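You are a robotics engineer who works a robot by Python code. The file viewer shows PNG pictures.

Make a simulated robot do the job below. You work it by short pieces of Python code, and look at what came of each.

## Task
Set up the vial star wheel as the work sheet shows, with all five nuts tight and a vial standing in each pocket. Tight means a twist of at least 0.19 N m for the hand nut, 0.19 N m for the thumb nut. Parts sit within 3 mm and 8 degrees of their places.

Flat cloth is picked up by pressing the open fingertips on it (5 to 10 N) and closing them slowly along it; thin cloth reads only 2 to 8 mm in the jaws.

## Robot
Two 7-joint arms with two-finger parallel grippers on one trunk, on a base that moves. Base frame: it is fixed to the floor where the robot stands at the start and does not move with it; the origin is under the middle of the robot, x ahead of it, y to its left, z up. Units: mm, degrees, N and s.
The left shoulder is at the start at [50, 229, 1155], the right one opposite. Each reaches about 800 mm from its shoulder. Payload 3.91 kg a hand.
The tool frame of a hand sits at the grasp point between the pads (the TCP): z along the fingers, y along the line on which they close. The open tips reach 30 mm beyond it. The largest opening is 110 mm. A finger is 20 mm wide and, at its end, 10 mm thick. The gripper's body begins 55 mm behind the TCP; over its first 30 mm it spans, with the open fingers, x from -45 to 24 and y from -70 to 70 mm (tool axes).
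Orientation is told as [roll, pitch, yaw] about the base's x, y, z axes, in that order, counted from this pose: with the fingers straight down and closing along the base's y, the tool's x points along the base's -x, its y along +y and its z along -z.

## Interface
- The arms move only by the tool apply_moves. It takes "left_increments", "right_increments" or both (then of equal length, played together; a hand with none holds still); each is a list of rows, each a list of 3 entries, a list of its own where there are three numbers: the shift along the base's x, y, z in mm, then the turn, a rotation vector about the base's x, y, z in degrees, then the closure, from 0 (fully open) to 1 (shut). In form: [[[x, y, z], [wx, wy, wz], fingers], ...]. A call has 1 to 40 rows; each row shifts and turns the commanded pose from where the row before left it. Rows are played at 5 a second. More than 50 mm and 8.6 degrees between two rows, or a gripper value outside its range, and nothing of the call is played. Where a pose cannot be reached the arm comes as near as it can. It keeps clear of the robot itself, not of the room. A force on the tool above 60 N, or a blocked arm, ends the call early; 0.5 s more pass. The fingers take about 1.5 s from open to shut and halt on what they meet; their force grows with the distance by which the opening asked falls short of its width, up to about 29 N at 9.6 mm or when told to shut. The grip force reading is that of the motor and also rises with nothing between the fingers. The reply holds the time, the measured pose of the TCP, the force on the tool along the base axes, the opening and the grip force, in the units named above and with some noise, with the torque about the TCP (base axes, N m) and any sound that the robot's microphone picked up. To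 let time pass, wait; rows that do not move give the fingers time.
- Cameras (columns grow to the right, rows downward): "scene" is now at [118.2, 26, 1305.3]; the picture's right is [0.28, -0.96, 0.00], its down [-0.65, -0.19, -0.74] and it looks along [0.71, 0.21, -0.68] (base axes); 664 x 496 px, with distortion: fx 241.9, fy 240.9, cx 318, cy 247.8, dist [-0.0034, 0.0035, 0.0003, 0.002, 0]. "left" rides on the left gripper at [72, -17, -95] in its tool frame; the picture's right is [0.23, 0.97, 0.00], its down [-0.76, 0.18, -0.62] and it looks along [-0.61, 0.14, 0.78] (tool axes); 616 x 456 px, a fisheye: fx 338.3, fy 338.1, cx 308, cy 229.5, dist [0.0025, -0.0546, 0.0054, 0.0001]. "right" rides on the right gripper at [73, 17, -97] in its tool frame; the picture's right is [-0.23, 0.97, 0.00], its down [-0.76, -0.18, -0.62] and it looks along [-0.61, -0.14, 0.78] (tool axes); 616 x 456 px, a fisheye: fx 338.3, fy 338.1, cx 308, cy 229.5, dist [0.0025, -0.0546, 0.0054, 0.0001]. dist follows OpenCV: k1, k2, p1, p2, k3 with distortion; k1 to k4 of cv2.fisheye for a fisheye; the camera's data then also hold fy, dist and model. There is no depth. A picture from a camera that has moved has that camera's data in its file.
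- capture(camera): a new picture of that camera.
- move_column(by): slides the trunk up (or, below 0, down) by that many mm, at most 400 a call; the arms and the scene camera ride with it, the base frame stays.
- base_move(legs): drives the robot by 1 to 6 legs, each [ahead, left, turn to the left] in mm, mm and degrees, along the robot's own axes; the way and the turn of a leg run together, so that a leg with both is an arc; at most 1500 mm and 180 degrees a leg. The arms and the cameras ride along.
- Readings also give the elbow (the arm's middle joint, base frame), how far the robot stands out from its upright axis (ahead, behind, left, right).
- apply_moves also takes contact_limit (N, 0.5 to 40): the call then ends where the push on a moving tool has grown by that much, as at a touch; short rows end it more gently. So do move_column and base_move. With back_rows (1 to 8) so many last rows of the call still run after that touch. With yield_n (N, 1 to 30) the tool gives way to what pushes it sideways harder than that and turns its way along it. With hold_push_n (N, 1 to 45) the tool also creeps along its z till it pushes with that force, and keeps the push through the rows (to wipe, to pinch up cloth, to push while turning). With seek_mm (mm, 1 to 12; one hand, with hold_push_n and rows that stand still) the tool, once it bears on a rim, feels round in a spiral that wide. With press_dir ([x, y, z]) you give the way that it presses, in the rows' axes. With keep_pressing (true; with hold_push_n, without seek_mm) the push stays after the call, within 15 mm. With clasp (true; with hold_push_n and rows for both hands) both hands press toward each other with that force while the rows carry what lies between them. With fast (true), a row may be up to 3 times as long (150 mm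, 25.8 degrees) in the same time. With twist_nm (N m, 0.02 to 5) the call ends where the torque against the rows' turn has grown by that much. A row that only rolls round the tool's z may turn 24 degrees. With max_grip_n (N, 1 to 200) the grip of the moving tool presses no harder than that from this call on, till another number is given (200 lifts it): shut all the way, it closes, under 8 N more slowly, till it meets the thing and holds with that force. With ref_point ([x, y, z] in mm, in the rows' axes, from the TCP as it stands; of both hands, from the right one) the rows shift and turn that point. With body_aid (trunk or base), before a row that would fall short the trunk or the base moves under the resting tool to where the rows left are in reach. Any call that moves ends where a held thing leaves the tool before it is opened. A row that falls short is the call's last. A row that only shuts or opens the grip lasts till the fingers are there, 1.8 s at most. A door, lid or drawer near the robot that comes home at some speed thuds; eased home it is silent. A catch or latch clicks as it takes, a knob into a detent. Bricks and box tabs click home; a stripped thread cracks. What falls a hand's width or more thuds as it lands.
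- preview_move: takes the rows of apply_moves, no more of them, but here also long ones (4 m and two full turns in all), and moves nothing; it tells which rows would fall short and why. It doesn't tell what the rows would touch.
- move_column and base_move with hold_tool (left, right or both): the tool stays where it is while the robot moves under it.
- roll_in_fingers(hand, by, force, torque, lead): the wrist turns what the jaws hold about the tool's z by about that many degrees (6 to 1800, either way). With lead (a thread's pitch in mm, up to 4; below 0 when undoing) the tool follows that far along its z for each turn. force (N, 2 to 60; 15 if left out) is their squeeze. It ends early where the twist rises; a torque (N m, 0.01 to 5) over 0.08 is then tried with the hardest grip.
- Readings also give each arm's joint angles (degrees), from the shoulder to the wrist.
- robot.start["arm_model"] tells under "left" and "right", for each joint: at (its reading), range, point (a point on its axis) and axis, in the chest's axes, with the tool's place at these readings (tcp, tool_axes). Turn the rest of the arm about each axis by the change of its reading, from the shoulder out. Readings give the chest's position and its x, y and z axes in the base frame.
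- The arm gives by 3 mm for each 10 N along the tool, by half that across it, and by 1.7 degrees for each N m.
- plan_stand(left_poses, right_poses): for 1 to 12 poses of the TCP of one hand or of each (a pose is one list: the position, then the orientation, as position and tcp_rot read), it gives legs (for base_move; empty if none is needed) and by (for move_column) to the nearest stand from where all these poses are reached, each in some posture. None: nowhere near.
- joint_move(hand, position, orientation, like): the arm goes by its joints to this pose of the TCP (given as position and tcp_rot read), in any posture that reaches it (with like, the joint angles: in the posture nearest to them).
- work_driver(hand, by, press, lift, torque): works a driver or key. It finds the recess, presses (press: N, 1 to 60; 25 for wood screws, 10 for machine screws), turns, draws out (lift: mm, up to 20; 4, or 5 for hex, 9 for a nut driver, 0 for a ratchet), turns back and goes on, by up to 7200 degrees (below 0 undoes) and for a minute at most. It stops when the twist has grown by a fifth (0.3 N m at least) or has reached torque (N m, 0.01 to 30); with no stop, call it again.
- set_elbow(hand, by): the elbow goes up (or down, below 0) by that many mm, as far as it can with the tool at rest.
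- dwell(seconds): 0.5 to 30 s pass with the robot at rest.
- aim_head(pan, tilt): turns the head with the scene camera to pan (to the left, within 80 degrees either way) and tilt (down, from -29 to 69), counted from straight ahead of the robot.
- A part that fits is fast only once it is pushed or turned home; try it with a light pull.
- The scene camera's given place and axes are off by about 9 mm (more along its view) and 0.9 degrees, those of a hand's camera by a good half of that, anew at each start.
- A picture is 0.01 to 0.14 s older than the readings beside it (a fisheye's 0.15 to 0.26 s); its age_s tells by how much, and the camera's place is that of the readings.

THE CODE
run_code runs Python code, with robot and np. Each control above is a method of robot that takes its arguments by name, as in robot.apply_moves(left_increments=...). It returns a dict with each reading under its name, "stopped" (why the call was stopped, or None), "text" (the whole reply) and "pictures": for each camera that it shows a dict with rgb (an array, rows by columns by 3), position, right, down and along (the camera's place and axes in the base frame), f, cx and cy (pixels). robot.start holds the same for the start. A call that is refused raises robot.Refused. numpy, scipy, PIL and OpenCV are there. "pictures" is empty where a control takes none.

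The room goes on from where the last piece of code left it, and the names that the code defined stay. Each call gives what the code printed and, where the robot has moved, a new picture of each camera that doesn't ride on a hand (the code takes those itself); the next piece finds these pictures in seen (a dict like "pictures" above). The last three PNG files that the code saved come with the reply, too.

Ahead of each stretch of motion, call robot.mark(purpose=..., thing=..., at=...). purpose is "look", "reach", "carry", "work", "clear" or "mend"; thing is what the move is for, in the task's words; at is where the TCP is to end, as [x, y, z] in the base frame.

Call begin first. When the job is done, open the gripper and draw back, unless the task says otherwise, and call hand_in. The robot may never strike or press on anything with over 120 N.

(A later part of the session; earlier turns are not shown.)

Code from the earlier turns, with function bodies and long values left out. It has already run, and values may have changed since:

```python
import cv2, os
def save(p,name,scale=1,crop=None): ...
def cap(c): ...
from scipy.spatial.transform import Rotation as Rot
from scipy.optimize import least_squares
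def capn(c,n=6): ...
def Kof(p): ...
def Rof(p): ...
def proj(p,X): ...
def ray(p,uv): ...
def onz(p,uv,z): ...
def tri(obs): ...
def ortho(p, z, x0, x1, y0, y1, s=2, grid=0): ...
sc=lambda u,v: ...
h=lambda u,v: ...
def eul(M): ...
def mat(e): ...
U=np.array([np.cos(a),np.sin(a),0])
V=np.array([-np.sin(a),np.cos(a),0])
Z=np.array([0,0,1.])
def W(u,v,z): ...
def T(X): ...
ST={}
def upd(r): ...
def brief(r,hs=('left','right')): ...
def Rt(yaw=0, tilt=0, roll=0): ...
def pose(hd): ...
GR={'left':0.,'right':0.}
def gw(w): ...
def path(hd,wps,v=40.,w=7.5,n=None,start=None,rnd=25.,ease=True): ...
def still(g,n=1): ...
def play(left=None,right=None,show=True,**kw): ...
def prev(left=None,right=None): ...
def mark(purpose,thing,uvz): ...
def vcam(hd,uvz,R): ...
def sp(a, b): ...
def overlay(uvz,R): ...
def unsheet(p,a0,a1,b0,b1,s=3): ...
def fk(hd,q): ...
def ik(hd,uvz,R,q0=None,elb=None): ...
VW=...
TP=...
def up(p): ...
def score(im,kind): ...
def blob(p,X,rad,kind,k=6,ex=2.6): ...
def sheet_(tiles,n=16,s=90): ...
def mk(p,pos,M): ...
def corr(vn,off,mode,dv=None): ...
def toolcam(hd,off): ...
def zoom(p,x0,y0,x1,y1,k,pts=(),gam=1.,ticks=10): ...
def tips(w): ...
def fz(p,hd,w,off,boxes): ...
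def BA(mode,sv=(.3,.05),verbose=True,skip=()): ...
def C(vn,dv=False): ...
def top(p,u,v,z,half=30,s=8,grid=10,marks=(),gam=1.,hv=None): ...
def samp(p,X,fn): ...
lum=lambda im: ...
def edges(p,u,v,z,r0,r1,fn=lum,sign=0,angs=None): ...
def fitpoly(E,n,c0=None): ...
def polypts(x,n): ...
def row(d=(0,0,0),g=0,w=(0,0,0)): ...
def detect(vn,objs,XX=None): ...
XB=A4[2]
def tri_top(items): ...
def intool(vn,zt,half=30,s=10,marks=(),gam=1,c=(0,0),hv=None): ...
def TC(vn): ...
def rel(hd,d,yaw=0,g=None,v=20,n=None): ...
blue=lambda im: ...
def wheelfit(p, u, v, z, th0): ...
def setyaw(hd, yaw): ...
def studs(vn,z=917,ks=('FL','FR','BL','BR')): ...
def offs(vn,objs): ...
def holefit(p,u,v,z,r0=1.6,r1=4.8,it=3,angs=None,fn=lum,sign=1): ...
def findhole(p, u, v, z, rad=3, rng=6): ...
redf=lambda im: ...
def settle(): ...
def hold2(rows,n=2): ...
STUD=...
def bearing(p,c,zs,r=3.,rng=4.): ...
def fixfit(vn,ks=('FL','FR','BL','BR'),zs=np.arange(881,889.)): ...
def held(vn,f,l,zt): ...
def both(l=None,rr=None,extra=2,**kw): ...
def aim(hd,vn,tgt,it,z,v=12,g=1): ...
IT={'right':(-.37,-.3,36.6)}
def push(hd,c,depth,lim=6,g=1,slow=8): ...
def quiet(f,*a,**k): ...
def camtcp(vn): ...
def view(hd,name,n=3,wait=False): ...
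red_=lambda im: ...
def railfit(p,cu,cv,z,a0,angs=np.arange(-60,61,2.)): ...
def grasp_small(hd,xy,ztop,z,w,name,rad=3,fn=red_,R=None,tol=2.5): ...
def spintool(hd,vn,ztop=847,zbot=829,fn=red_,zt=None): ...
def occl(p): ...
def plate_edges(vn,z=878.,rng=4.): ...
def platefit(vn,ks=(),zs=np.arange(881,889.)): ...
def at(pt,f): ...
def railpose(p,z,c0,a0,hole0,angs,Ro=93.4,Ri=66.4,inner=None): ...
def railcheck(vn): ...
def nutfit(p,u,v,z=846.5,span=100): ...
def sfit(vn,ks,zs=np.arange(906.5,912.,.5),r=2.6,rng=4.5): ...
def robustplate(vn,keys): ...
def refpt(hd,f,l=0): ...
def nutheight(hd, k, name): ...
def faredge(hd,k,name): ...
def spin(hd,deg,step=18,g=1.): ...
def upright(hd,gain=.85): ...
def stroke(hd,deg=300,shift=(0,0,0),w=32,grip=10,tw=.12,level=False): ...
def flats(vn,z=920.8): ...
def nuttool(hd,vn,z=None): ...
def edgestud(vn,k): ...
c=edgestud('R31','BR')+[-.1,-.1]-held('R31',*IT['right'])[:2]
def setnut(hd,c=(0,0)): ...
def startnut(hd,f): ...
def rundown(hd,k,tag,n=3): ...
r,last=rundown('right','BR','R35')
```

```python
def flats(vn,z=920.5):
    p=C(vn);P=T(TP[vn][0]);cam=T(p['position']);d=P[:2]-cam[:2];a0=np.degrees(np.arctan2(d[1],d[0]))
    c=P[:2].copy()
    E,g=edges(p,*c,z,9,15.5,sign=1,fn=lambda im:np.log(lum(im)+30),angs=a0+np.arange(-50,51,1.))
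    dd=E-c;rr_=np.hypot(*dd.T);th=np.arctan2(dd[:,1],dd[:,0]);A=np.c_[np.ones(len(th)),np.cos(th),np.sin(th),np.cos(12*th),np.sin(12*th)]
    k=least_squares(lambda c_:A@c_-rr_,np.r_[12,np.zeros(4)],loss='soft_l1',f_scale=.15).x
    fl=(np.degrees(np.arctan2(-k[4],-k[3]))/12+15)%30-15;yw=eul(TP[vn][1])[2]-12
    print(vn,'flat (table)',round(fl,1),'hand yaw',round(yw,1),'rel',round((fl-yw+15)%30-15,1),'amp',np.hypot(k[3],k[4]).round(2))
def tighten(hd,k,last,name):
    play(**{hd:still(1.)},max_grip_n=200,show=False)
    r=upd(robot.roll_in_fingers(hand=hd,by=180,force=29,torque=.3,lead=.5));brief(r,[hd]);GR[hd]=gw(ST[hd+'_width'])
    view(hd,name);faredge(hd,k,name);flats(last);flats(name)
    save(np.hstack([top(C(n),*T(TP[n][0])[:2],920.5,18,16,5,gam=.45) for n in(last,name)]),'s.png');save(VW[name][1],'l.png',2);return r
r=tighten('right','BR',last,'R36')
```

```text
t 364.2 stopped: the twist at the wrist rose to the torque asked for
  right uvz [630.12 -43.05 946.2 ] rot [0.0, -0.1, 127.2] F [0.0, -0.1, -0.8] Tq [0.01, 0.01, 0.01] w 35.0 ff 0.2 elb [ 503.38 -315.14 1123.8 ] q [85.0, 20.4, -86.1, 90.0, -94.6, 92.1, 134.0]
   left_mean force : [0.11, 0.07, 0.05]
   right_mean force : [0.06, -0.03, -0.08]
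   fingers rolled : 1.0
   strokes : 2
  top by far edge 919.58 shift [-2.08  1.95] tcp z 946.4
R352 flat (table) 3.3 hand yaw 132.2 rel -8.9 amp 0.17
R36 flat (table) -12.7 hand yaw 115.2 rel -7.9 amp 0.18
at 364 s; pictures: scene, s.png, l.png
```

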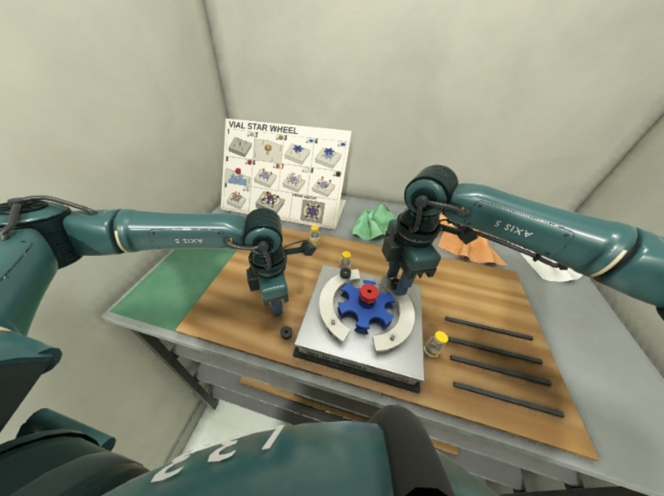

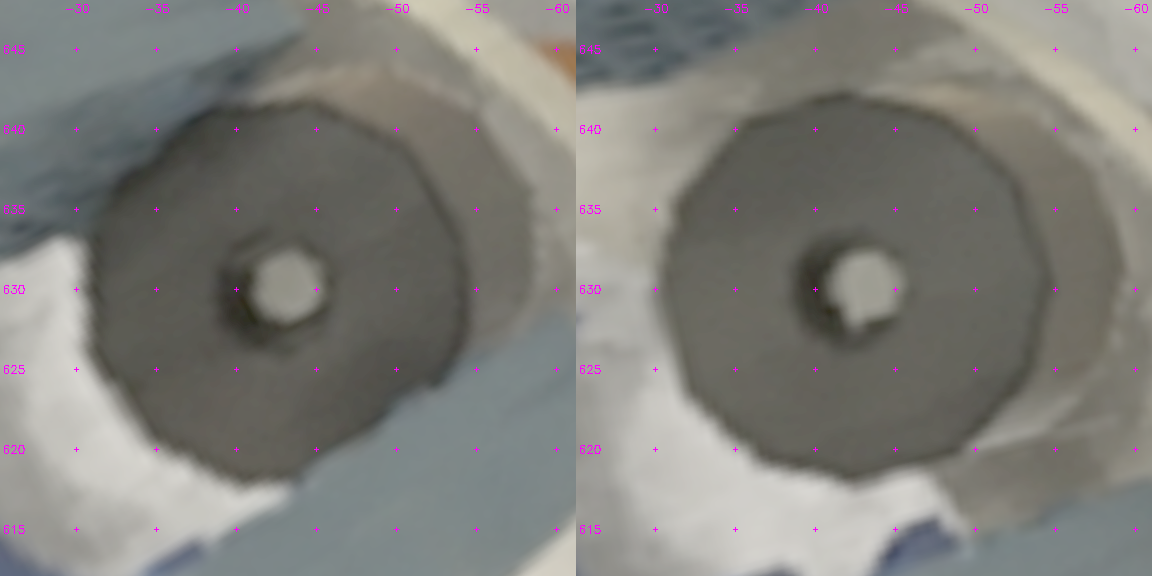

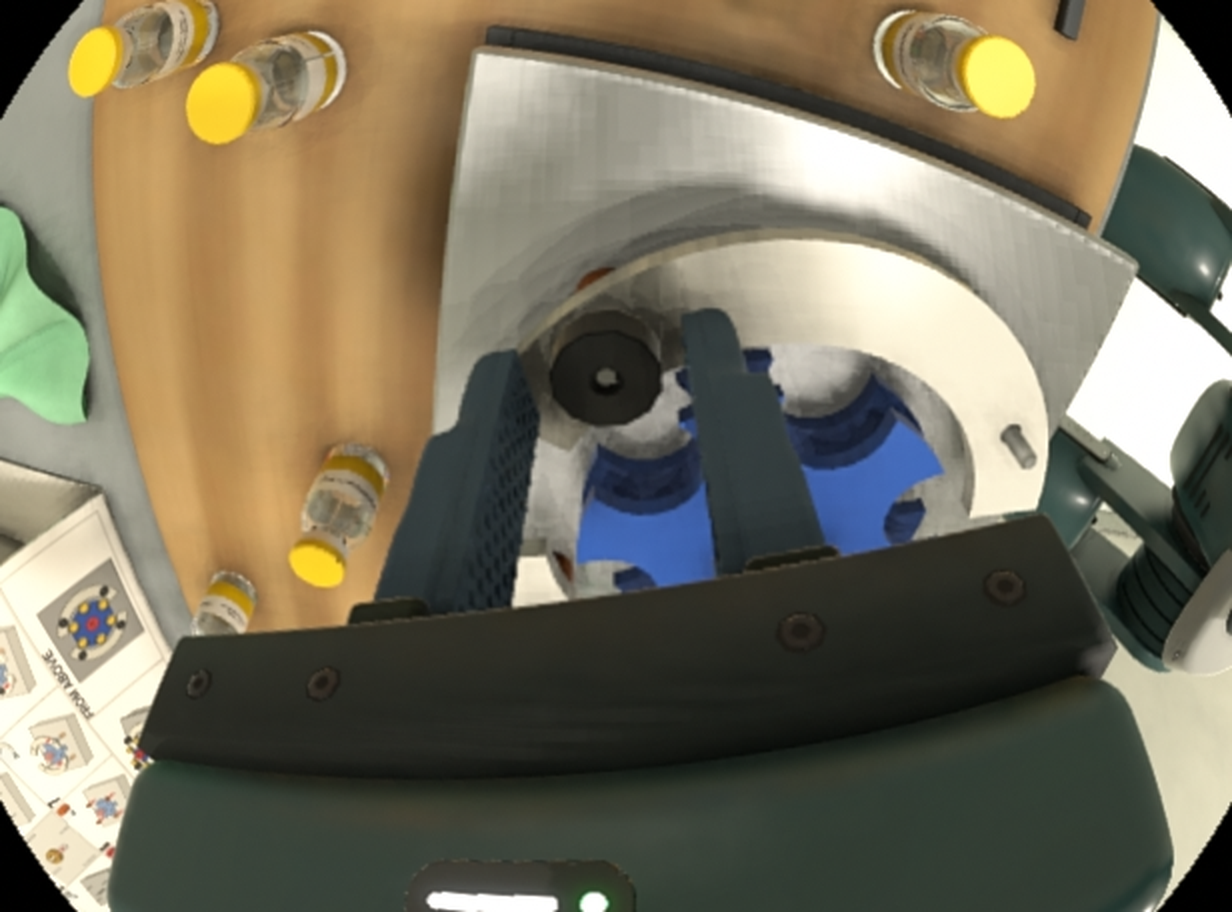

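```python
yel=lambda im:(im[...,1]-im[...,2])/(im[...,1]+im[...,2]+10)
def capfit(p,u,v,z=891.,span=80,r=11.):
    for it in range(3):
        d=np.array([u,v])-T(p['position'])[:2];a0=np.degrees(np.arctan2(d[1],d[0]))
        E,g=edges(p,u,v,z,r-(6 if it==0 else 3),r+(6 if it==0 else 3),fn=yel,sign=-1,angs=a0+np.arange(-span,span+1,3.))
        s=least_squares(lambda x:np.r_[np.hypot(*(E-x[:2]).T)-x[2],(x[2]-r)*1.5],[u,v,r],loss='soft_l1',f_scale=.15);u,v=s.x[:2]
    return s.x,np.median(np.abs(s.fun)).round(2)
VI={k:T(XB[k])[:2] for k in('v1','v2','v3','v4','v5','v6')}
for k,vs in dict(v1=('L17','L6','L3'),v2=('L36','L31','L43','L3'),v3=('L43','L44','L38','L6','R13'),v4=('R36','R32','R30','R4'),v5=('R36','R32','R30'),v6=('R15','R16','R20','R36','L35')).items():
    obs=[]
    for vn in vs:
        p=C(vn);x,e=capfit(p,*VI[k]);print(k,vn,x,e);obs.append((p,proj(p,W(x[0],x[1],891))[0]))
    X,e=tri(obs);print('   ->',T(X))
def side(p,c,z0,z1,s=8,half=22):
    cam=T(p['position']);d=np.array(c)-cam[:2];d/=np.linalg.norm(d);n=np.array([d[1],-d[0]]);ss=np.arange(-half,half,1/s);zs=np.arange(z1,z0,-1/s)
    X=(c[0]+ss*n[0])[None,:,None]*U+(c[1]+ss*n[1])[None,:,None]*V+zs[:,None,None]*Z
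    im=np.clip(samp(p,X,lambda a:a),0,255).astype(np.uint8)
    for z in range(int(np.ceil(z0/10))*10,int(z1),10): cv2.putText(im,str(z),(0,int((z1-z)*s)+4),0,.38,(255,0,255),1);cv2.line(im,(28,int((z1-z)*s)),(38,int((z1-z)*s)),(255,0,255),1)
    for x in(-14,-11,11,14): cv2.line(im,(int((x+half)*s),0),(int((x+half)*s),im.shape[0]),(0,255,255),1)
    return im
save(np.hstack([side(C('L6'),VI['v1'],815,905),side(C('R4'),VI['v4'],815,905),side(C('R16'),VI['v6'],815,905),side(C('L7'),VI['v3'],815,905)]),'s.png')
```

```text
v1 L17 [794.21 339.56  11.79] 0.2
v1 L6 [795.   335.46  10.34] 0.32
v1 L3 [794.73 338.27  10.42] 0.21
   -> [796.2  339.8  889.02]
v2 L36 [798.09 184.5   11.13] 0.08
v2 L31 [797.88 185.47  10.77] 0.14
v2 L43 [794.4  182.71  10.5 ] 0.27
v2 L3 [797.79 184.01  10.49] 0.13
   -> [798.34 184.28 889.23]
v3 L43 [713.92  77.4   11.44] 0.19
v3 L44 [715.37  76.39  11.26] 0.24
v3 L38 [715.43  75.68  10.95] 0.23
v3 L6 [717.04  77.16  11.3 ] 0.13
v3 R13 [714.05  73.92  11.78] 0.3
   -> [716.83  75.82 888.05]
v4 R36 [733.2  -96.74  11.08] 0.97
v4 R32 [738.43 -86.09  10.28] 0.29
v4 R30 [741.86 -86.57   9.84] 0.55
v4 R4 [742.03 -87.01  10.52] 0.19
   -> [738.39 -89.75 891.22]
v5 R36 [ 789.2  -104.32   10.33] 0.11
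v5 R32 [ 790.14 -103.48   10.09] 0.27
v5 R30 [ 791.23 -103.09   10.63] 0.25
   -> [ 790.69 -103.61  890.53]
v6 R15 [ 550.6  -135.91   11.76] 0.06
v6 R16 [ 550.86 -136.01   11.07] 0.06
v6 R20 [ 552.32 -133.19   11.3 ] 0.17
v6 R36 [ 552.32 -134.39   11.67] 0.07
v6 L35 [ 550.72 -131.89   12.06] 0.23
   -> [ 552.11 -133.84  889.2 ]
at 364 s; pictures: s.png
```

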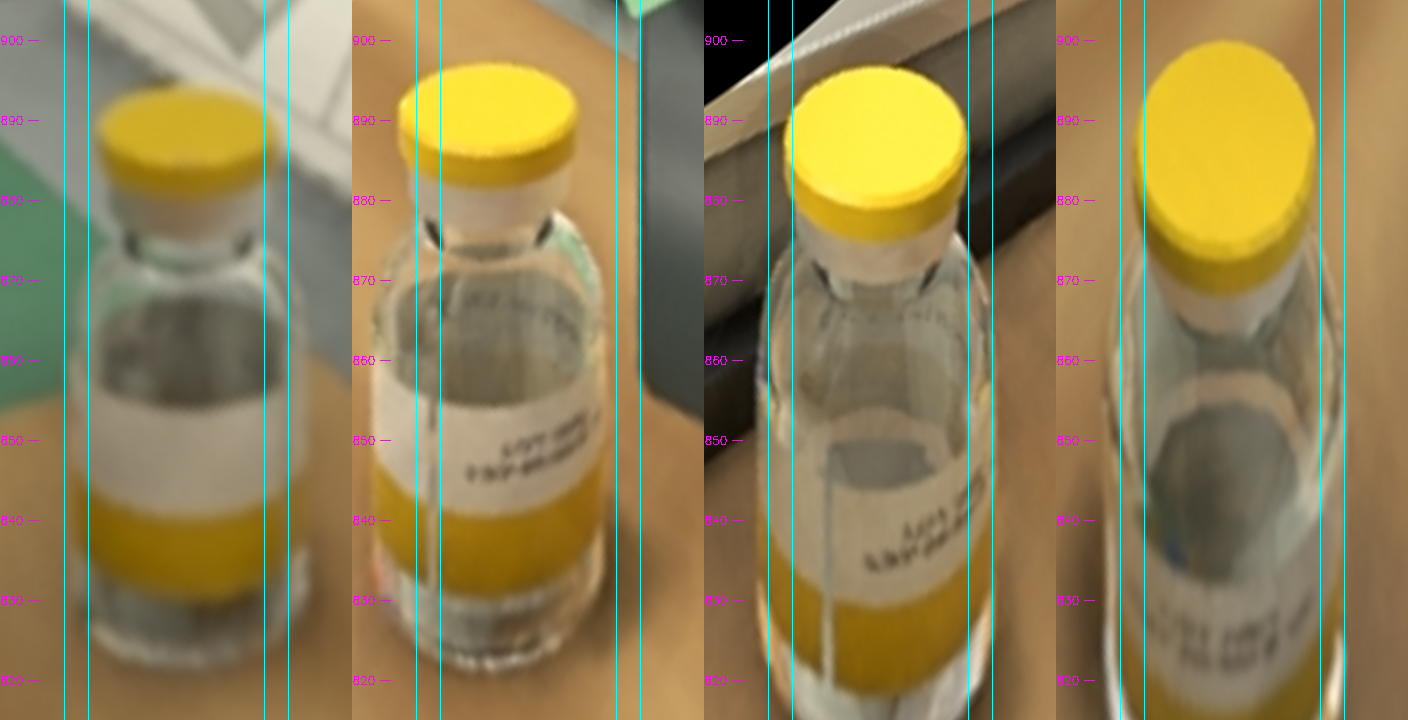

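```python
import inspect
print(pose('left'),pose('right'),GR,IT)
```

```text
(array([500.4, 312.7, 869. ]), array([[ 0.7 , -0.71, -0.  ],
       [-0.71, -0.7 , -0.  ],
       [ 0.  ,  0.  , -1.  ]])) (array([625.3,  88.9, 946.2]), array([[ 0.6, -0.8, -0. ],
       [-0.8, -0.6,  0. ],
       [-0. ,  0. , -1. ]])) {'left': 1.0, 'right': 0.6818181818181819} {'right': (np.float64(0.44834150488011043), np.float64(-0.31155358776491604), 42.299999999999955), 'left': (np.float64(0.9481384670258304), np.float64(0.4981435986776246), np.float64(40.53371135795828))}
at 364 s; pictures: none, as the robot has not moved
```

```python
p=view('scene','s0');save(p['rgb'],'s.png',2)
print({k:v for k,v in ST.items() if k not in('text','pictures')})
```

```text
{'stopped': 'the twist at the wrist rose to the torque asked for', 'clock': 364.2, 'left_position': [500.4, 312.7, 869.0], 'left_tcp_rot': [0.1, 0.0, 134.8], 'left_force': [0.3, -0.6, 0.3], 'left_ft_torque': [0.02, -0.03, 0.01], 'left_width': 22.8, 'left_finger_force': 28.8, 'left_joint angles': [75.1, 51.8, -90.2, 115.6, -103.4, 83.4, 7.5], 'left_elbow': [305.4, 538.3, 1099.7], 'right_position': [625.3, 88.9, 946.2], 'right_tcp_rot': [0.0, -0.1, 127.2], 'right_force': [0.0, -0.1, -0.8], 'right_ft_torque': [0.01, 0.01, 0.01], 'right_width': 35.0, 'right_finger_force': 0.2, 'right_joint angles': [85.0, 20.4, -86.1, 90.0, -94.6, 92.1, 134.0], 'right_elbow': [557.9, -203.6, 1123.8], 'trunk travel left (down, up)': [-372.0, 131.0], 'robot x, y, heading': [160.5, 37.0, 11.8], 'stands out': [532.0, 295.0, 519.0, 378.0], 'chest position': [156.1, 35.4, 1152.9], 'chest axes': [[0.9786, 0.2057, 0.0], [-0.2057, 0.9786, 0.0], [0.0, 0.0, 1.0]], 'head pan, tilt': [16.3, 42.5], 'arm_model': {'left': {'at': [124.8, 47.75, -88.32, 93.03, -63.29,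 115.16, -128.29], 'range': [[-66.0, 170.0], [-23.0, 147.0], [-147.0, 147.0], [2.0, 144.0], [-164.0, 164.0], [-115.0, 115.0], [-172.0, 172.0]], 'point': [[50.0, 164.6, 0.0], [50.0, 229.0, 0.0], [101.4, 297.8, 35.7], [233.0, 445.0, 127.9], [298.5, 390.9, 176.8], [412.9, 246.0, 263.6], [412.9, 246.0, 208.6]], 'axis': [[0.0, -1.0, 0.0], [-0.5707, 0.0, 0.8212], [-0.5522, -0.7402, -0.3837], [0.5882, -0.0197, -0.8085], [-0.5608, 0.7104, -0.4253], [0.7849, 0.6196, 0.0], [-0.0001, 0.0001, 1.0]], 'slides': [False, False, False, False, False, False, False], 'tcp': [412.9, 246.0, 73.6], 'tool_axes': [[-1.0, 0.0, -0.0001], [0.0, 1.0, -0.0001], [0.0001, -0.0001, -1.0]]}, 'right': {'at': [97.41, 34.16, -61.46, 117.57, -67.71, 115.16, -89.92], 'range': [[-66.0, 170.0], [-23.0, 147.0], [-147.0, 147.0], [2.0, 144.0], [-164.0, 164.0], [-115.0, 115.0], [-172.0, 172.0]], 'point': [[50.0, -164.6, 0.0], [50.0, -229.0, 0.0], [126.3, -281.2, 9.9], [312.9, -388.5, 43.8], [331.4, -305.0, 91.7], [331.2, -120.5, 178.8], [331.2, -120.4, 123.8]], 'axis': [[0.0, -1.0, 0.0], [0.1289, 0.0, -0.9917], [0.8206, -0.5615, 0.1067], [-0.3793, -0.3953, 0.8366], [-0.0008, 0.9043, 0.427], [-1.0, -0.0007, -0.0003], [0.0003, 0.002, -1.0]], 'slides': [False, False, False, False, False, False, False], 'tcp': [331.2, -120.1, -11.2], 'tool_axes': [[-1.0, 0.0007, -0.0003], [0.0007, 1.0, 0.002], [0.0003, 0.002, -1.0]]}}, "left joints allow a turn about the tool's z of": [180.0, -170.0], 'left_mean force': [0.11, 0.07, 0.05], 'right_mean force': [0.06, -0.03, -0.08], "right joints allow a turn about the tool's z of": [50.0, -280.0], 'stopped in row 14 (left hand)': "the force on the tool changed by as much as was asked; the commanded pose now lies on the row's line, as far along as the tool got", 'stopped in row 11 (right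 hand)': "the force on the tool changed by as much as was asked; the commanded pose now lies on the row's line, as far along as the tool got", 'stopped in row 7 (left hand)': "the force on the tool changed by as much as was asked; the commanded pose now lies on the row's line, as far along as the tool got", 'stopped in row 10 (left hand)': "the force on the tool changed by as much as was asked; the commanded pose now lies on the row's line, as far along as the tool got", 'fingers rolled': 1.0, 'strokes': 2, 'stopped in row 12 (right hand)': "the force on the tool changed by as much as was asked; the commanded pose now lies on the row's line, as far along as the tool got", 'stopped in row 12 (left hand)': "the force on the tool changed by as much as was asked; the commanded pose now lies on the row's line, as far along as the tool got", 'stopped in row 8 (left hand)': "the force on the tool changed by as much as was asked; the commanded pose now lies on the row's line, as far along as the tool got", 'stopped in row 4 (left hand)': "the force on the tool changed by as much as was asked; the commanded pose now lies on the row's line, as far along as the tool got", 'the left tool went since the first touch': [-0.7, 1.6, -10.0], 'stopped in row 3 (left hand)': 'it sank and bears again, or is held from two sides; the commanded pose is now the measured one', 'stopped in row 5 (left hand)': "the force on the tool changed by as much as was asked; the commanded pose now lies on the row's line, as far along as the tool got", 'stopped in row 18 (left hand)': 'the torque grew by the amount asked; the commanded pose is now the measured one', 'stopped in row 10 (right hand)': "the force on the tool changed by as much as was asked; the commanded pose now lies on the row's line, as far along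 as the tool got", 'stopped in row 18 (right hand)': 'the torque grew by the amount asked; the commanded pose is now the measured one'}
at 364 s; pictures: s.png
```

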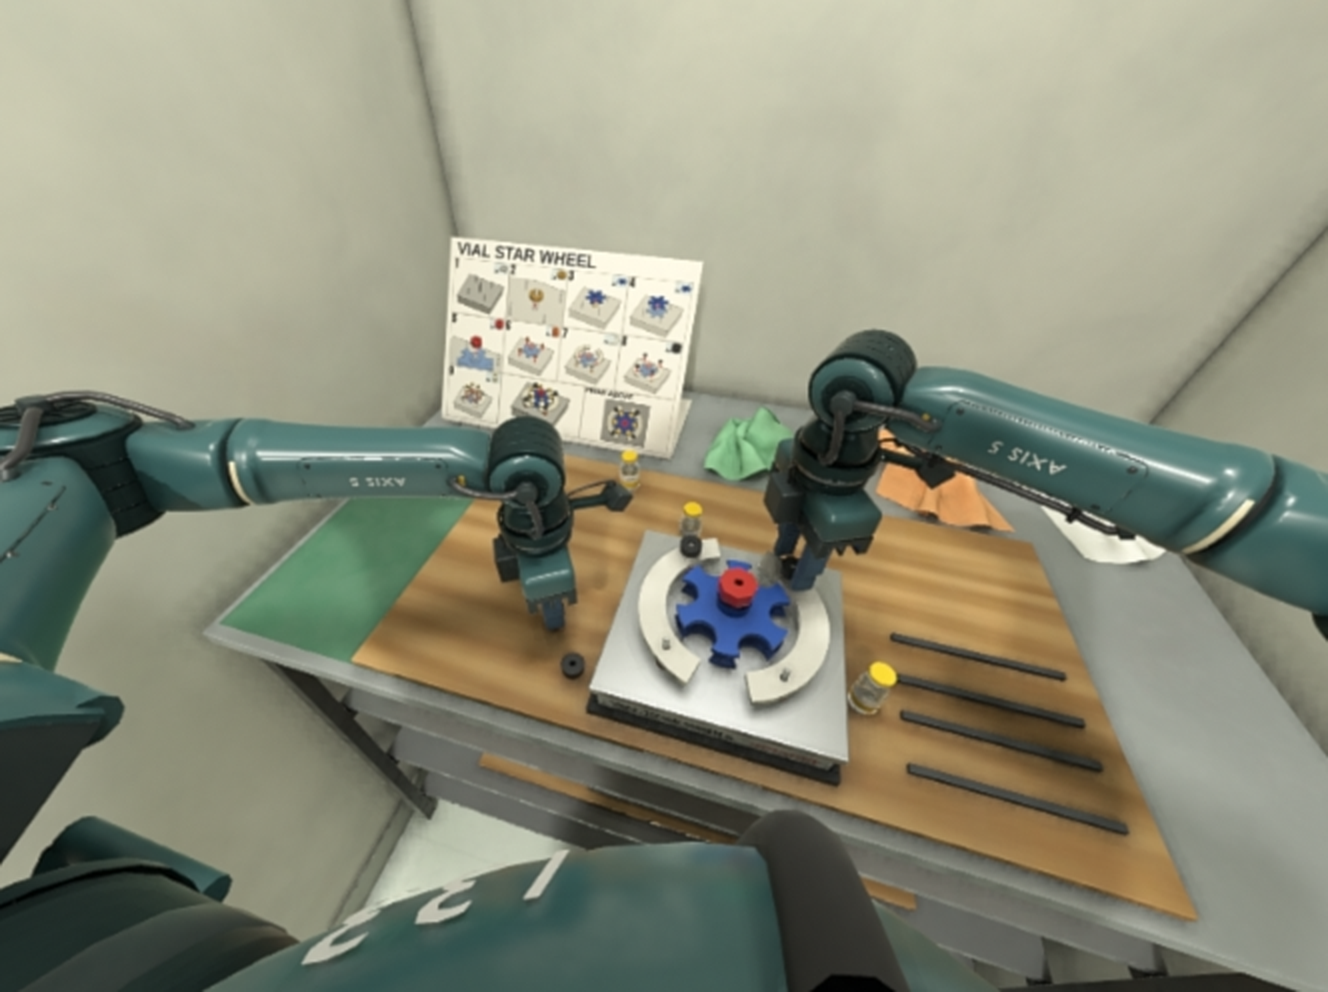

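```python
Pr=T(pose('right')[0]);Pl=T(pose('left')[0])
rr=path('right',[((Pr[0],Pr[1],992),None,gw(36)),((680,-75,1005),Rt(-170),gw(40)),((745,-100,1000),Rt(-90),None),((788,-104,965),Rt(-20),gw(44))],v=36,w=8.2,rnd=12)
l=path('left',[((Pl[0],Pl[1],925),None,1),((530,150,985),Rt(180),1),((512.2,63.2,990),Rt(243),1)],v=30,w=7,rnd=20)
print(len(rr),len(l));prev(l,rr)
# long rows: the front right stud with the right hand waiting at the vial
def longrows(hd,wps):
    P,R=pose(hd);o=[]
    for p,R2 in wps:
        p=W(*p);o.append([(p-P).tolist(),np.degrees(Rot.from_matrix(R2@R.T).as_rotvec()).tolist(),GR[hd]]);P,R=p,R2
    return o
L=longrows('left',[((554,201,990),Rt(123)),((520,150,990),Rt(180)),((512.8,-44.2,990),Rt(240)),((512.8,-44.2,947),Rt(240))]+[((512.8,-44.2,947),Rt(y)) for y in(180,120,60,0,-60)])
Rr=longrows('right',[((630,-43,1000),Rt(-245)),((745,-100,1000),Rt(-130)),((788,-104,965),Rt(-20))])
prev(L,Rr)
```

```text
31 21
every row is in reach
every row is in reach
at 364 s; pictures: scene
```

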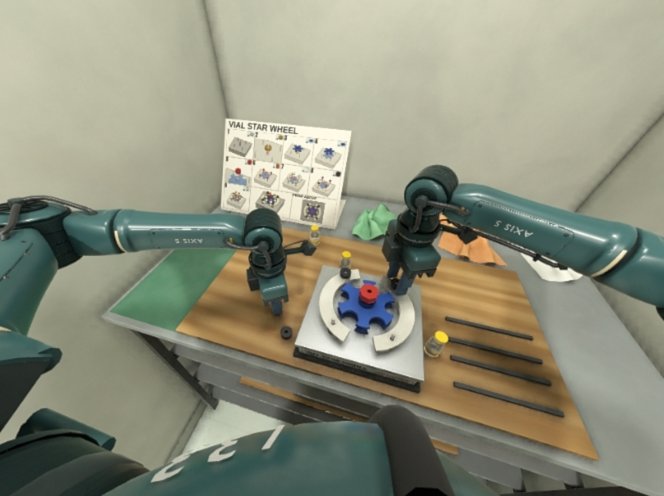

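```python
mark('carry','thumb nut',(512.2,63.2,990))
l=path('left',[((Pl[0],Pl[1],925),None,1),((530,150,985),Rt(180),1),((512.2,63.2,990),Rt(243),1)],n=len(rr)-2,v=30,w=7,rnd=20)
both(l,rr)
view('left','f0');view('right','q0')
print(edgestud('f0','FL'),held('f0',*IT['left']))
save(VW['f0'][1],'l.png',1.5);save(VW['q0'][1],'r.png',1.5)
```

```text
t 370.9 stopped: None
  left uvz [513.17  63.29 991.1 ] rot [-0.1, 0.0, -105.0] F [-0.3, 0.3, -0.3] Tq [0.01, 0.01, 0.02] w 22.8 ff 28.9 elb [ 493.67  359.21 1144.2 ] q [87.8, 28.4, -81.9, 118.1, -88.3, 97.1, 152.9]
  right uvz [ 787.9  -103.99  964.2 ] rot [-0.1, 0.1, -8.0] F [-0.1, 0.2, -0.3] Tq [0.04, 0.03, -0.02] w 43.1 ff 0.0 elb [ 519.68 -241.83 1146.1 ] q [89.3, 5.8, -86.5, 36.4, -93.2, 91.7, -129.6]
   left_mean force : [-0.13, 0.12, -0.42]
   right_mean force : [0.02, -0.12, 0.34]
   left joints allow a turn about the tool's z of : [320.0, -20.0]
   right joints allow a turn about the tool's z of : [300.0, -40.0]
  edge shift [-2.25 -2.15] {'front': 23, 'back': 20, 'left': 39, 'right': 8}
[509.92  61.08] [513.1   62.22 949.96]
at 371 s; pictures: scene, l.png, r.png
```

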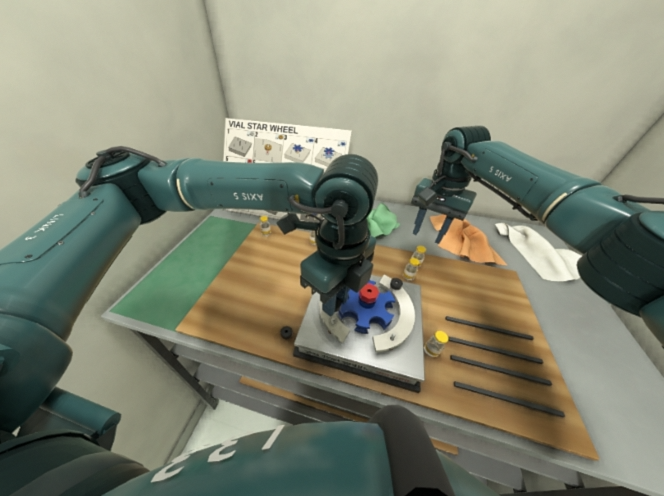

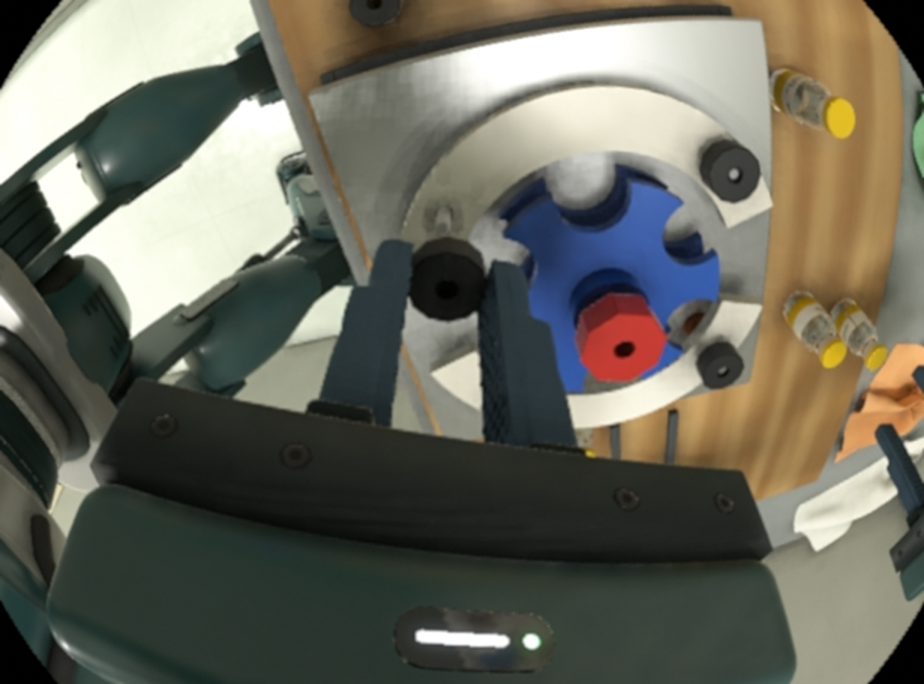

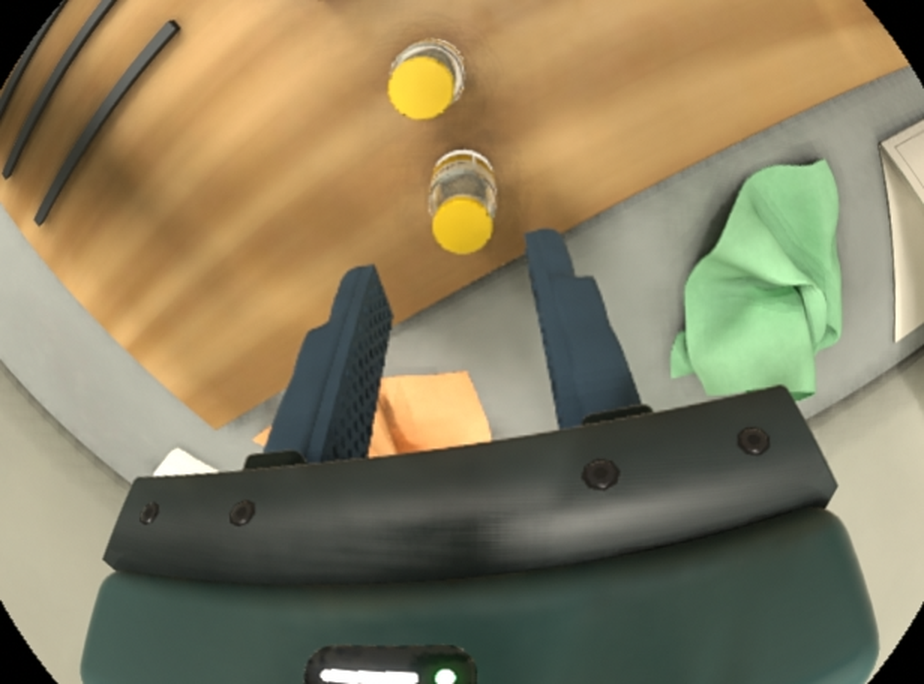

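```python
o=plate_edges('f0')
for k,(t,s) in o.items(): print(k,np.round(np.median(s),2),np.round(s[::3],1),t[::3])
c=edgestud('f0','FL')
a=top(C('f0'),*c,904.4,20,12,5,marks=[(*c,3)],gam=.9);b=top(C('f0'),*c,918,20,12,5,marks=[(*c,3)],gam=.9)
save(np.hstack([a,b]),'s.png')
save(top(C('f0'),572,10,878,135,3.5,20),'t.png')
```

```text
front 2.25 [1.3 2.2 2.  1.8 1.5 2.7 2.6 2.8] [-75. -60. -45. -30.  45.  60.  75.  90.]
back -2.95 [-3.1 -2.1 -3.4 -2.9 -2.6 -0.5 -2.8] [-55.  15.  30.  45.  60.  75.  90.]
left -2.15 [-0.1 -0.2 -0.  -2.4 -2.4 -2.4 -2.2 -2.2 -2.1 -2.2 -2.  -2.2 -2. ] [-95. -80. -65. -50. -35. -20.  -5.  10.  25.  40.  55.  70.  85.]
right 1.47 [ 1.3 -3.8  3.3] [45. 60. 90.]
  edge shift [-2.25 -2.15] {'front': 23, 'back': 20, 'left': 39, 'right': 8}
at 371 s; pictures: s.png, t.png
```

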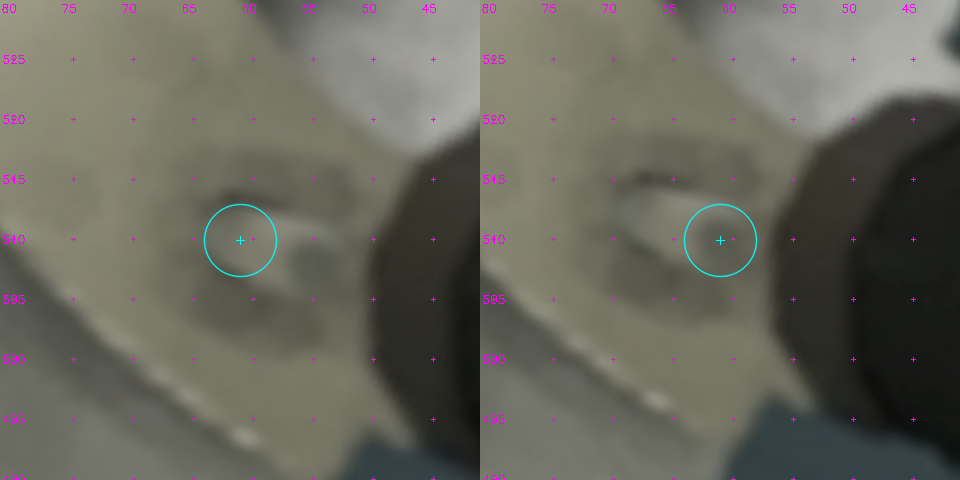

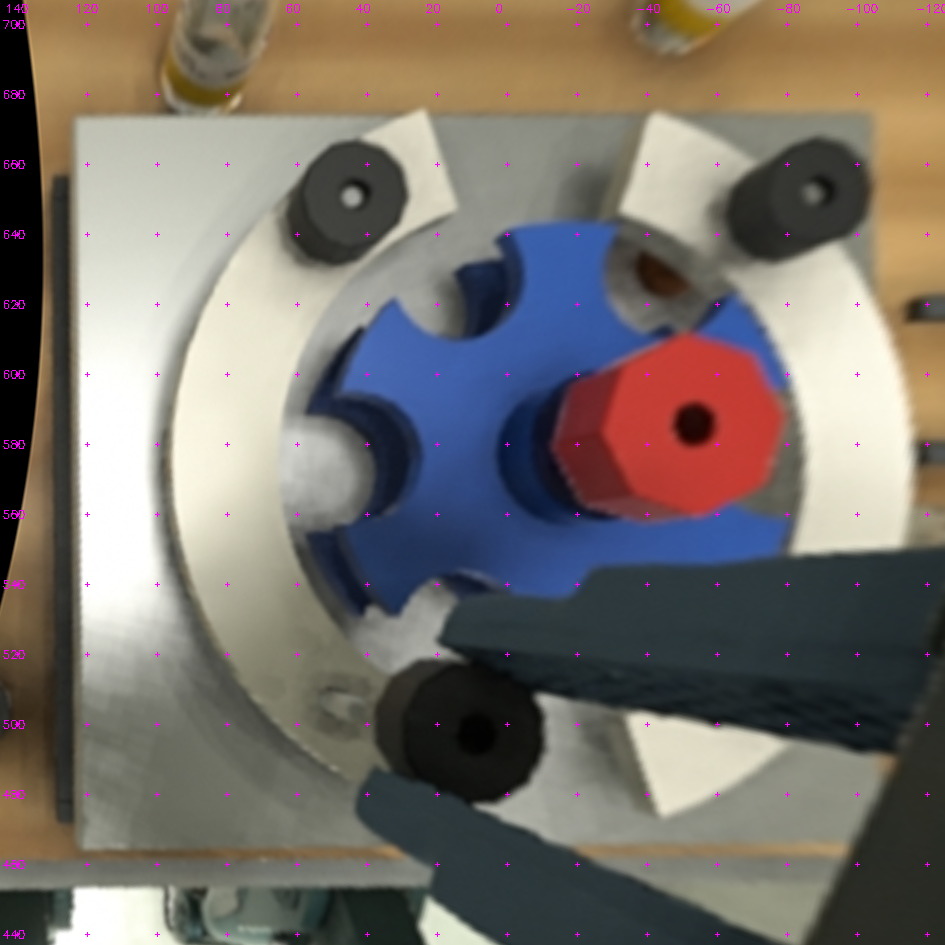

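```python
mark('carry','thumb nut',(510,62,950))
both(aim('left','f0',edgestud('f0','FL'),IT['left'],921.5+IT['left'][2]),None)
view('left','f1');st=edgestud('f1','FL');c=st-held('f1',*IT['left'])[:2];print(st,held('f1',*IT['left']),c)
o=plate_edges('f1')
for k,(t,s) in o.items(): print(k,np.round(np.median(s),2),np.round(s[::3],1),t[::3])
save(VW['f1'][1],'l.png',1.5)
```

```text
edge shift [-2.25 -2.15] {'front': 23, 'back': 20, 'left': 39, 'right': 8}
  correction [-3.18 -1.14]
t 372.2 stopped: None
  left uvz [509.84  62.05 961.3 ] rot [-0.1, -0.1, -105.0] F [-0.7, -0.1, 0.2] Tq [0.0, -0.01, 0.0] w 22.8 ff 29.1 elb [ 490.79  361.05 1128.5 ] q [85.9, 28.5, -85.6, 119.1, -91.9, 93.9, 153.6]
   left_mean force : [0.15, 0.01, -0.36]
   right_mean force : [-0.2, 0.14, 0.38]
   left joints allow a turn about the tool's z of : [320.0, -20.0]
  edge shift [ nan -1.8] {'back': 37, 'left': 39}
[  nan 61.43] [509.77  60.97 920.28] [ nan 0.46]
back -1.9 [-0.2 -0.2 -0.9 -2.9 -3.2 -2.8 -2.9  2.1 -1.8 -2.4 -1.7 -1.8 -1.7] [-95. -80. -65. -45. -30. -15.   0.  15.  35.  50.  65.  80.  95.]
left -1.8 [ 0.1  0.1 -2.3 -2.  -2.1 -1.9 -1.9 -1.8 -1.8 -1.8 -1.6  0.5 -1.6] [-95. -80. -65. -50. -35. -20.  -5.  10.  25.  40.  55.  70.  85.]
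at 372 s; pictures: scene, l.png
```

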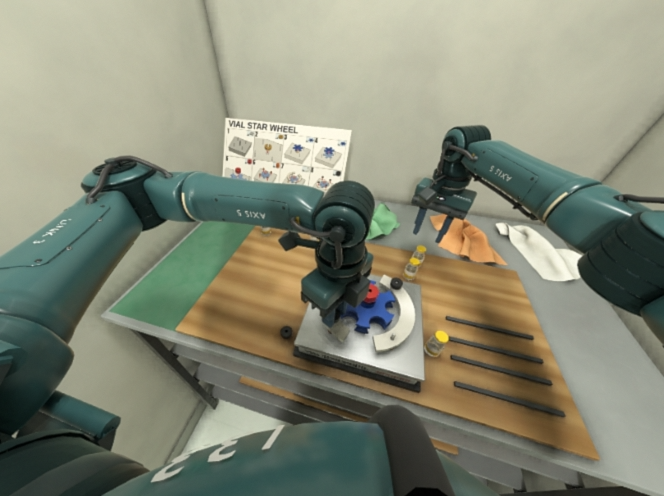

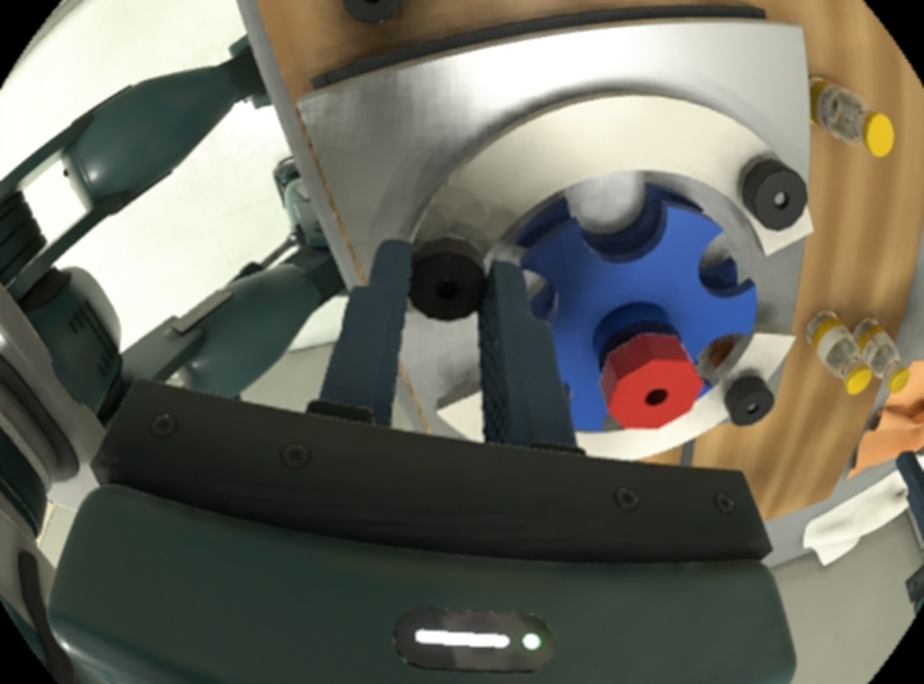

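```python
mark('carry','thumb nut',(510,62.5,950))
zb=setnut('left',(0.3,0.45))
```

```text
t 374.6 stopped: stopped in row 9 (left hand): the force on the tool changed by as much as was asked; the commanded pose now lies on the row's line, as far along as the tool got
  left uvz [509.96  61.62 949.5 ] rot [0.2, -0.2, -105.0] F [2.6, -3.4, 0.2] Tq [-0.09, -0.06, 0.01] w 22.7 ff 29.0 elb [ 489.77  362.49 1125.1 ] q [84.6, 28.7, -86.6, 119.1, -93.8, 92.8, 153.2]
   left joints allow a turn about the tool's z of : [320.0, -20.0]
   stopped in row 9 (left hand) : the force on the tool changed by as much as was asked; the commanded pose now lies on the row's line, as far along as the tool got
  nut bottom 908.9662886420417
at 375 s; pictures: scene
```

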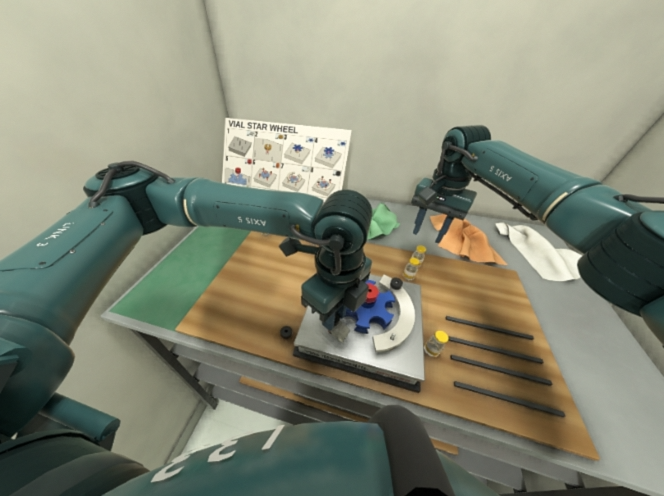

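```python
mark('work','thumb nut',(510.2,61.2,948))
rows=spin('left',300);rows[0][0]=W(.2,-.5,0).tolist()
r=play(left=hold2(rows),hold_push_n=2.5,twist_nm=.18)
view('left','f2');faredge('left','FL','f2');save(VW['f2'][1],'l.png',1.5);print(ST['left_mean force'])
```

```text
t 378.9 stopped: None
  left uvz [512.8   61.53 947.2 ] rot [0.2, -0.4, -44.9] F [5.3, -1.4, 2.6] Tq [0.09, -0.21, 0.03] w 22.5 ff 28.6 elb [ 490.3   361.15 1132.4 ] q [86.7, 28.8, -88.9, 119.1, -93.2, 90.7, -146.6]
   left_mean force : [4.42, -0.59, 2.42]
   right_mean force : [-0.08, 0.06, 0.18]
   left joints allow a turn about the tool's z of : [20.0, -320.0]
  top by far edge 925.54 shift [-0.2  -0.95] tcp z 947.8
[4.42, -0.59, 2.42]
at 379 s; pictures: scene, l.png
```

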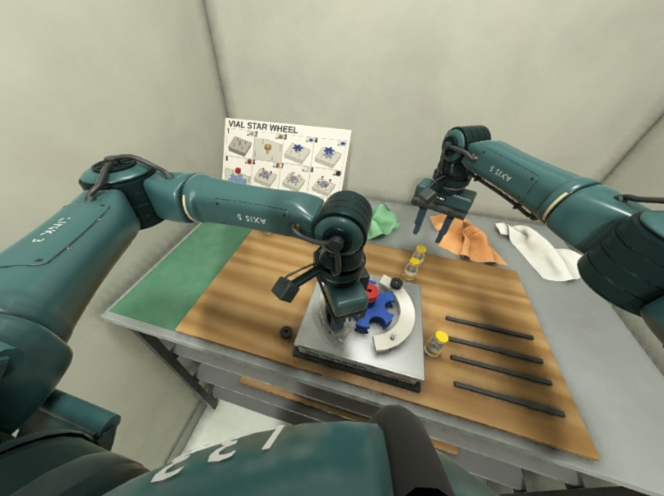

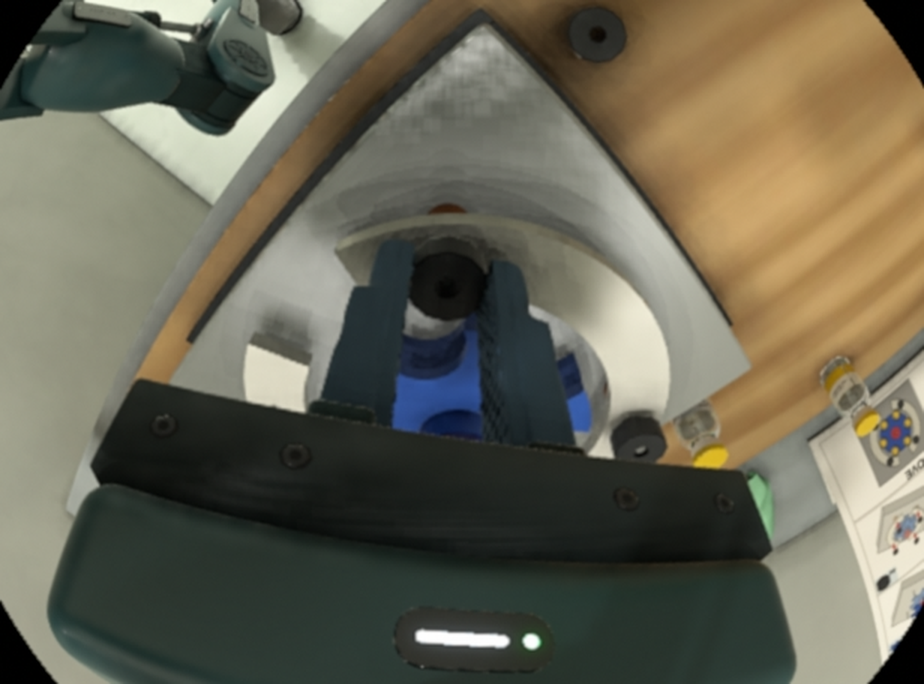

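```python
mark('work','thumb nut',(513,61.4,948))
F=T(np.array(ST['left_mean force'],float))
r=stroke('left',shift=(F[0]*.13,F[1]*.13,.8),level=True);view('left','f3',wait=bool(r['stopped']));faredge('left','FL','f3')
save(intool('f3',25,16,10,gam=.45),'t.png')
```

```text
t 388.8 stopped: None
  left uvz [509.79  62.78 948.1 ] rot [0.0, -0.1, -45.2] F [0.9, 0.9, -0.4] Tq [-0.02, -0.02, 0.0] w 24.3 ff 7.7 elb [ 492.17  361.27 1131.4 ] q [86.5, 28.8, -89.0, 118.9, -93.1, 90.8, -147.0]
   left_mean force : [2.17, 0.84, 0.24]
   right_mean force : [-0.06, 0.85, 0.2]
   left joints allow a turn about the tool's z of : [20.0, -320.0]
  top by far edge 925.71 shift [-2.85 -0.  ] tcp z 948.5
at 389 s; pictures: scene, t.png
```

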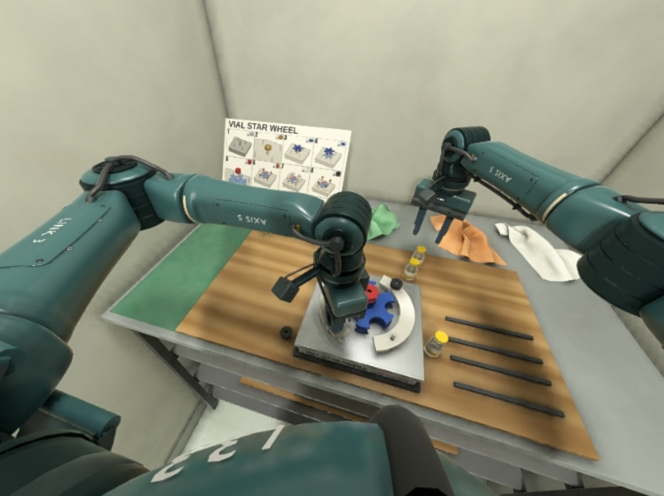

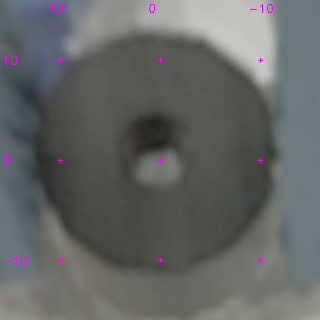

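```python
r,last=rundown('left','FL','f4')
```

```text
t 398.4 stopped: None
  left uvz [510.81  64.2  948.1 ] rot [-0.1, 0.5, -45.4] F [-1.0, 4.4, -0.1] Tq [0.05, 0.1, 0.0] w 22.9 ff 8.2 elb [ 492.55  364.05 1132.7 ] q [85.8, 28.7, -88.8, 118.5, -93.2, 91.3, -147.4]
   left_mean force : [-1.95, 4.02, 0.09]
   right_mean force : [0.08, 0.11, 0.06]
   left joints allow a turn about the tool's z of : [20.0, -320.0]
  top by far edge 924.09 shift [-1.3 -0.1] tcp z 948.0
t 408.2 stopped: None
  left uvz [510.87  62.55 946.7 ] rot [0.1, -0.1, -45.4] F [2.3, 1.4, 0.1] Tq [0.03, -0.07, 0.02] w 24.1 ff 8.6 elb [ 488.67  362.11 1135.3 ] q [84.8, 28.8, -88.8, 118.9, -94.6, 90.9, -147.3]
   left_mean force : [2.69, 1.73, 0.07]
   right_mean force : [0.26, 0.21, 0.21]
   left joints allow a turn about the tool's z of : [20.0, -320.0]
  top by far edge 923.24 shift [-1.45 -0.9 ] tcp z 947.6
t 417.4 stopped: stopped in row 18 (left hand): the torque grew by the amount asked; the commanded pose is now the measured one
  left uvz [510.31  63.28 949.8 ] rot [-0.1, 0.2, -18.9] F [0.3, 1.1, 0.4] Tq [0.08, 0.04, -0.12] w 23.0 ff 8.1 elb [ 490.44  362.76 1126.6 ] q [83.6, 28.9, -87.2, 118.8, -94.7, 92.3, -121.0]
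   left joints allow a turn about the tool's z of : [50.0, -290.0]
   stopped in row 18 (left hand) : the torque grew by the amount asked; the commanded pose is now the measured one
  top by far edge 925.33 shift [ 0.15 -0.58] tcp z 949.1
at 418 s; pictures: scene, s.png
```

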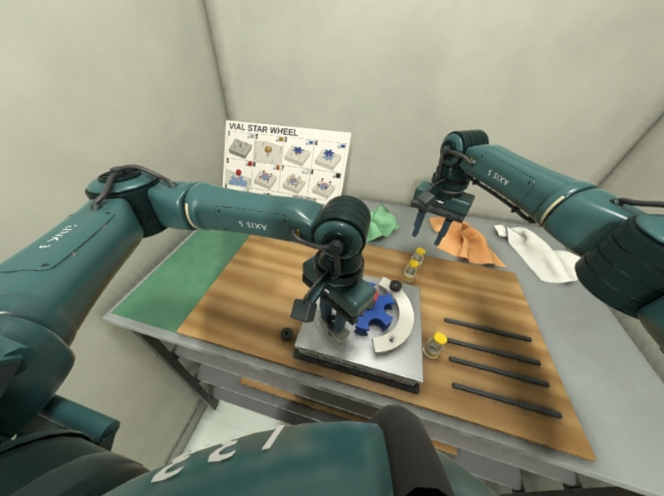

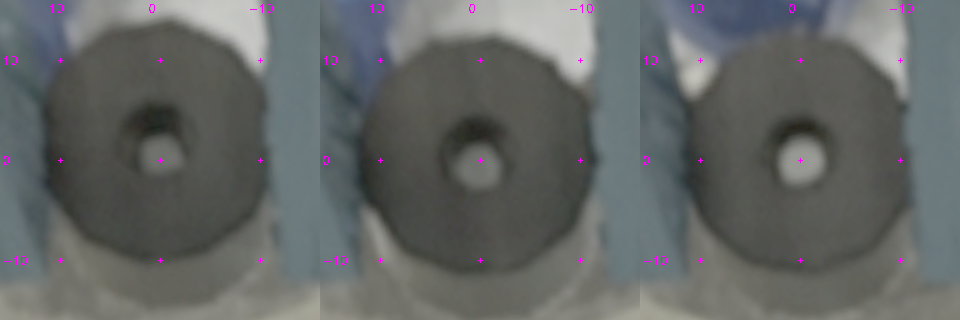

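```python
r=tighten('left','FL',last,'f5')
```

```text
t 428.1 stopped: the twist at the wrist rose to the torque asked for
  left uvz [510.45  63.46 949.7 ] rot [-0.2, 0.0, -34.5] F [0.1, -0.9, -0.1] Tq [-0.01, -0.03, -0.06] w 35.6 ff 0.0 elb [ 487.26  364.15 1125.5 ] q [83.8, 29.0, -87.4, 118.9, -94.8, 92.1, -136.7]
   left_mean force : [0.11, 0.08, -0.04]
   right_mean force : [-0.07, -0.02, 0.09]
   fingers rolled : 1.0
   strokes : 2
  top by far edge 923.95 shift [-1.6 -0.4] tcp z 949.1
f42 flat (table) -14.8 hand yaw -30.8 rel -14.0 amp 0.24
f5 flat (table) 11.4 hand yaw -46.5 rel -2.0 amp 0.15
at 428 s; pictures: scene, s.png, l.png
```

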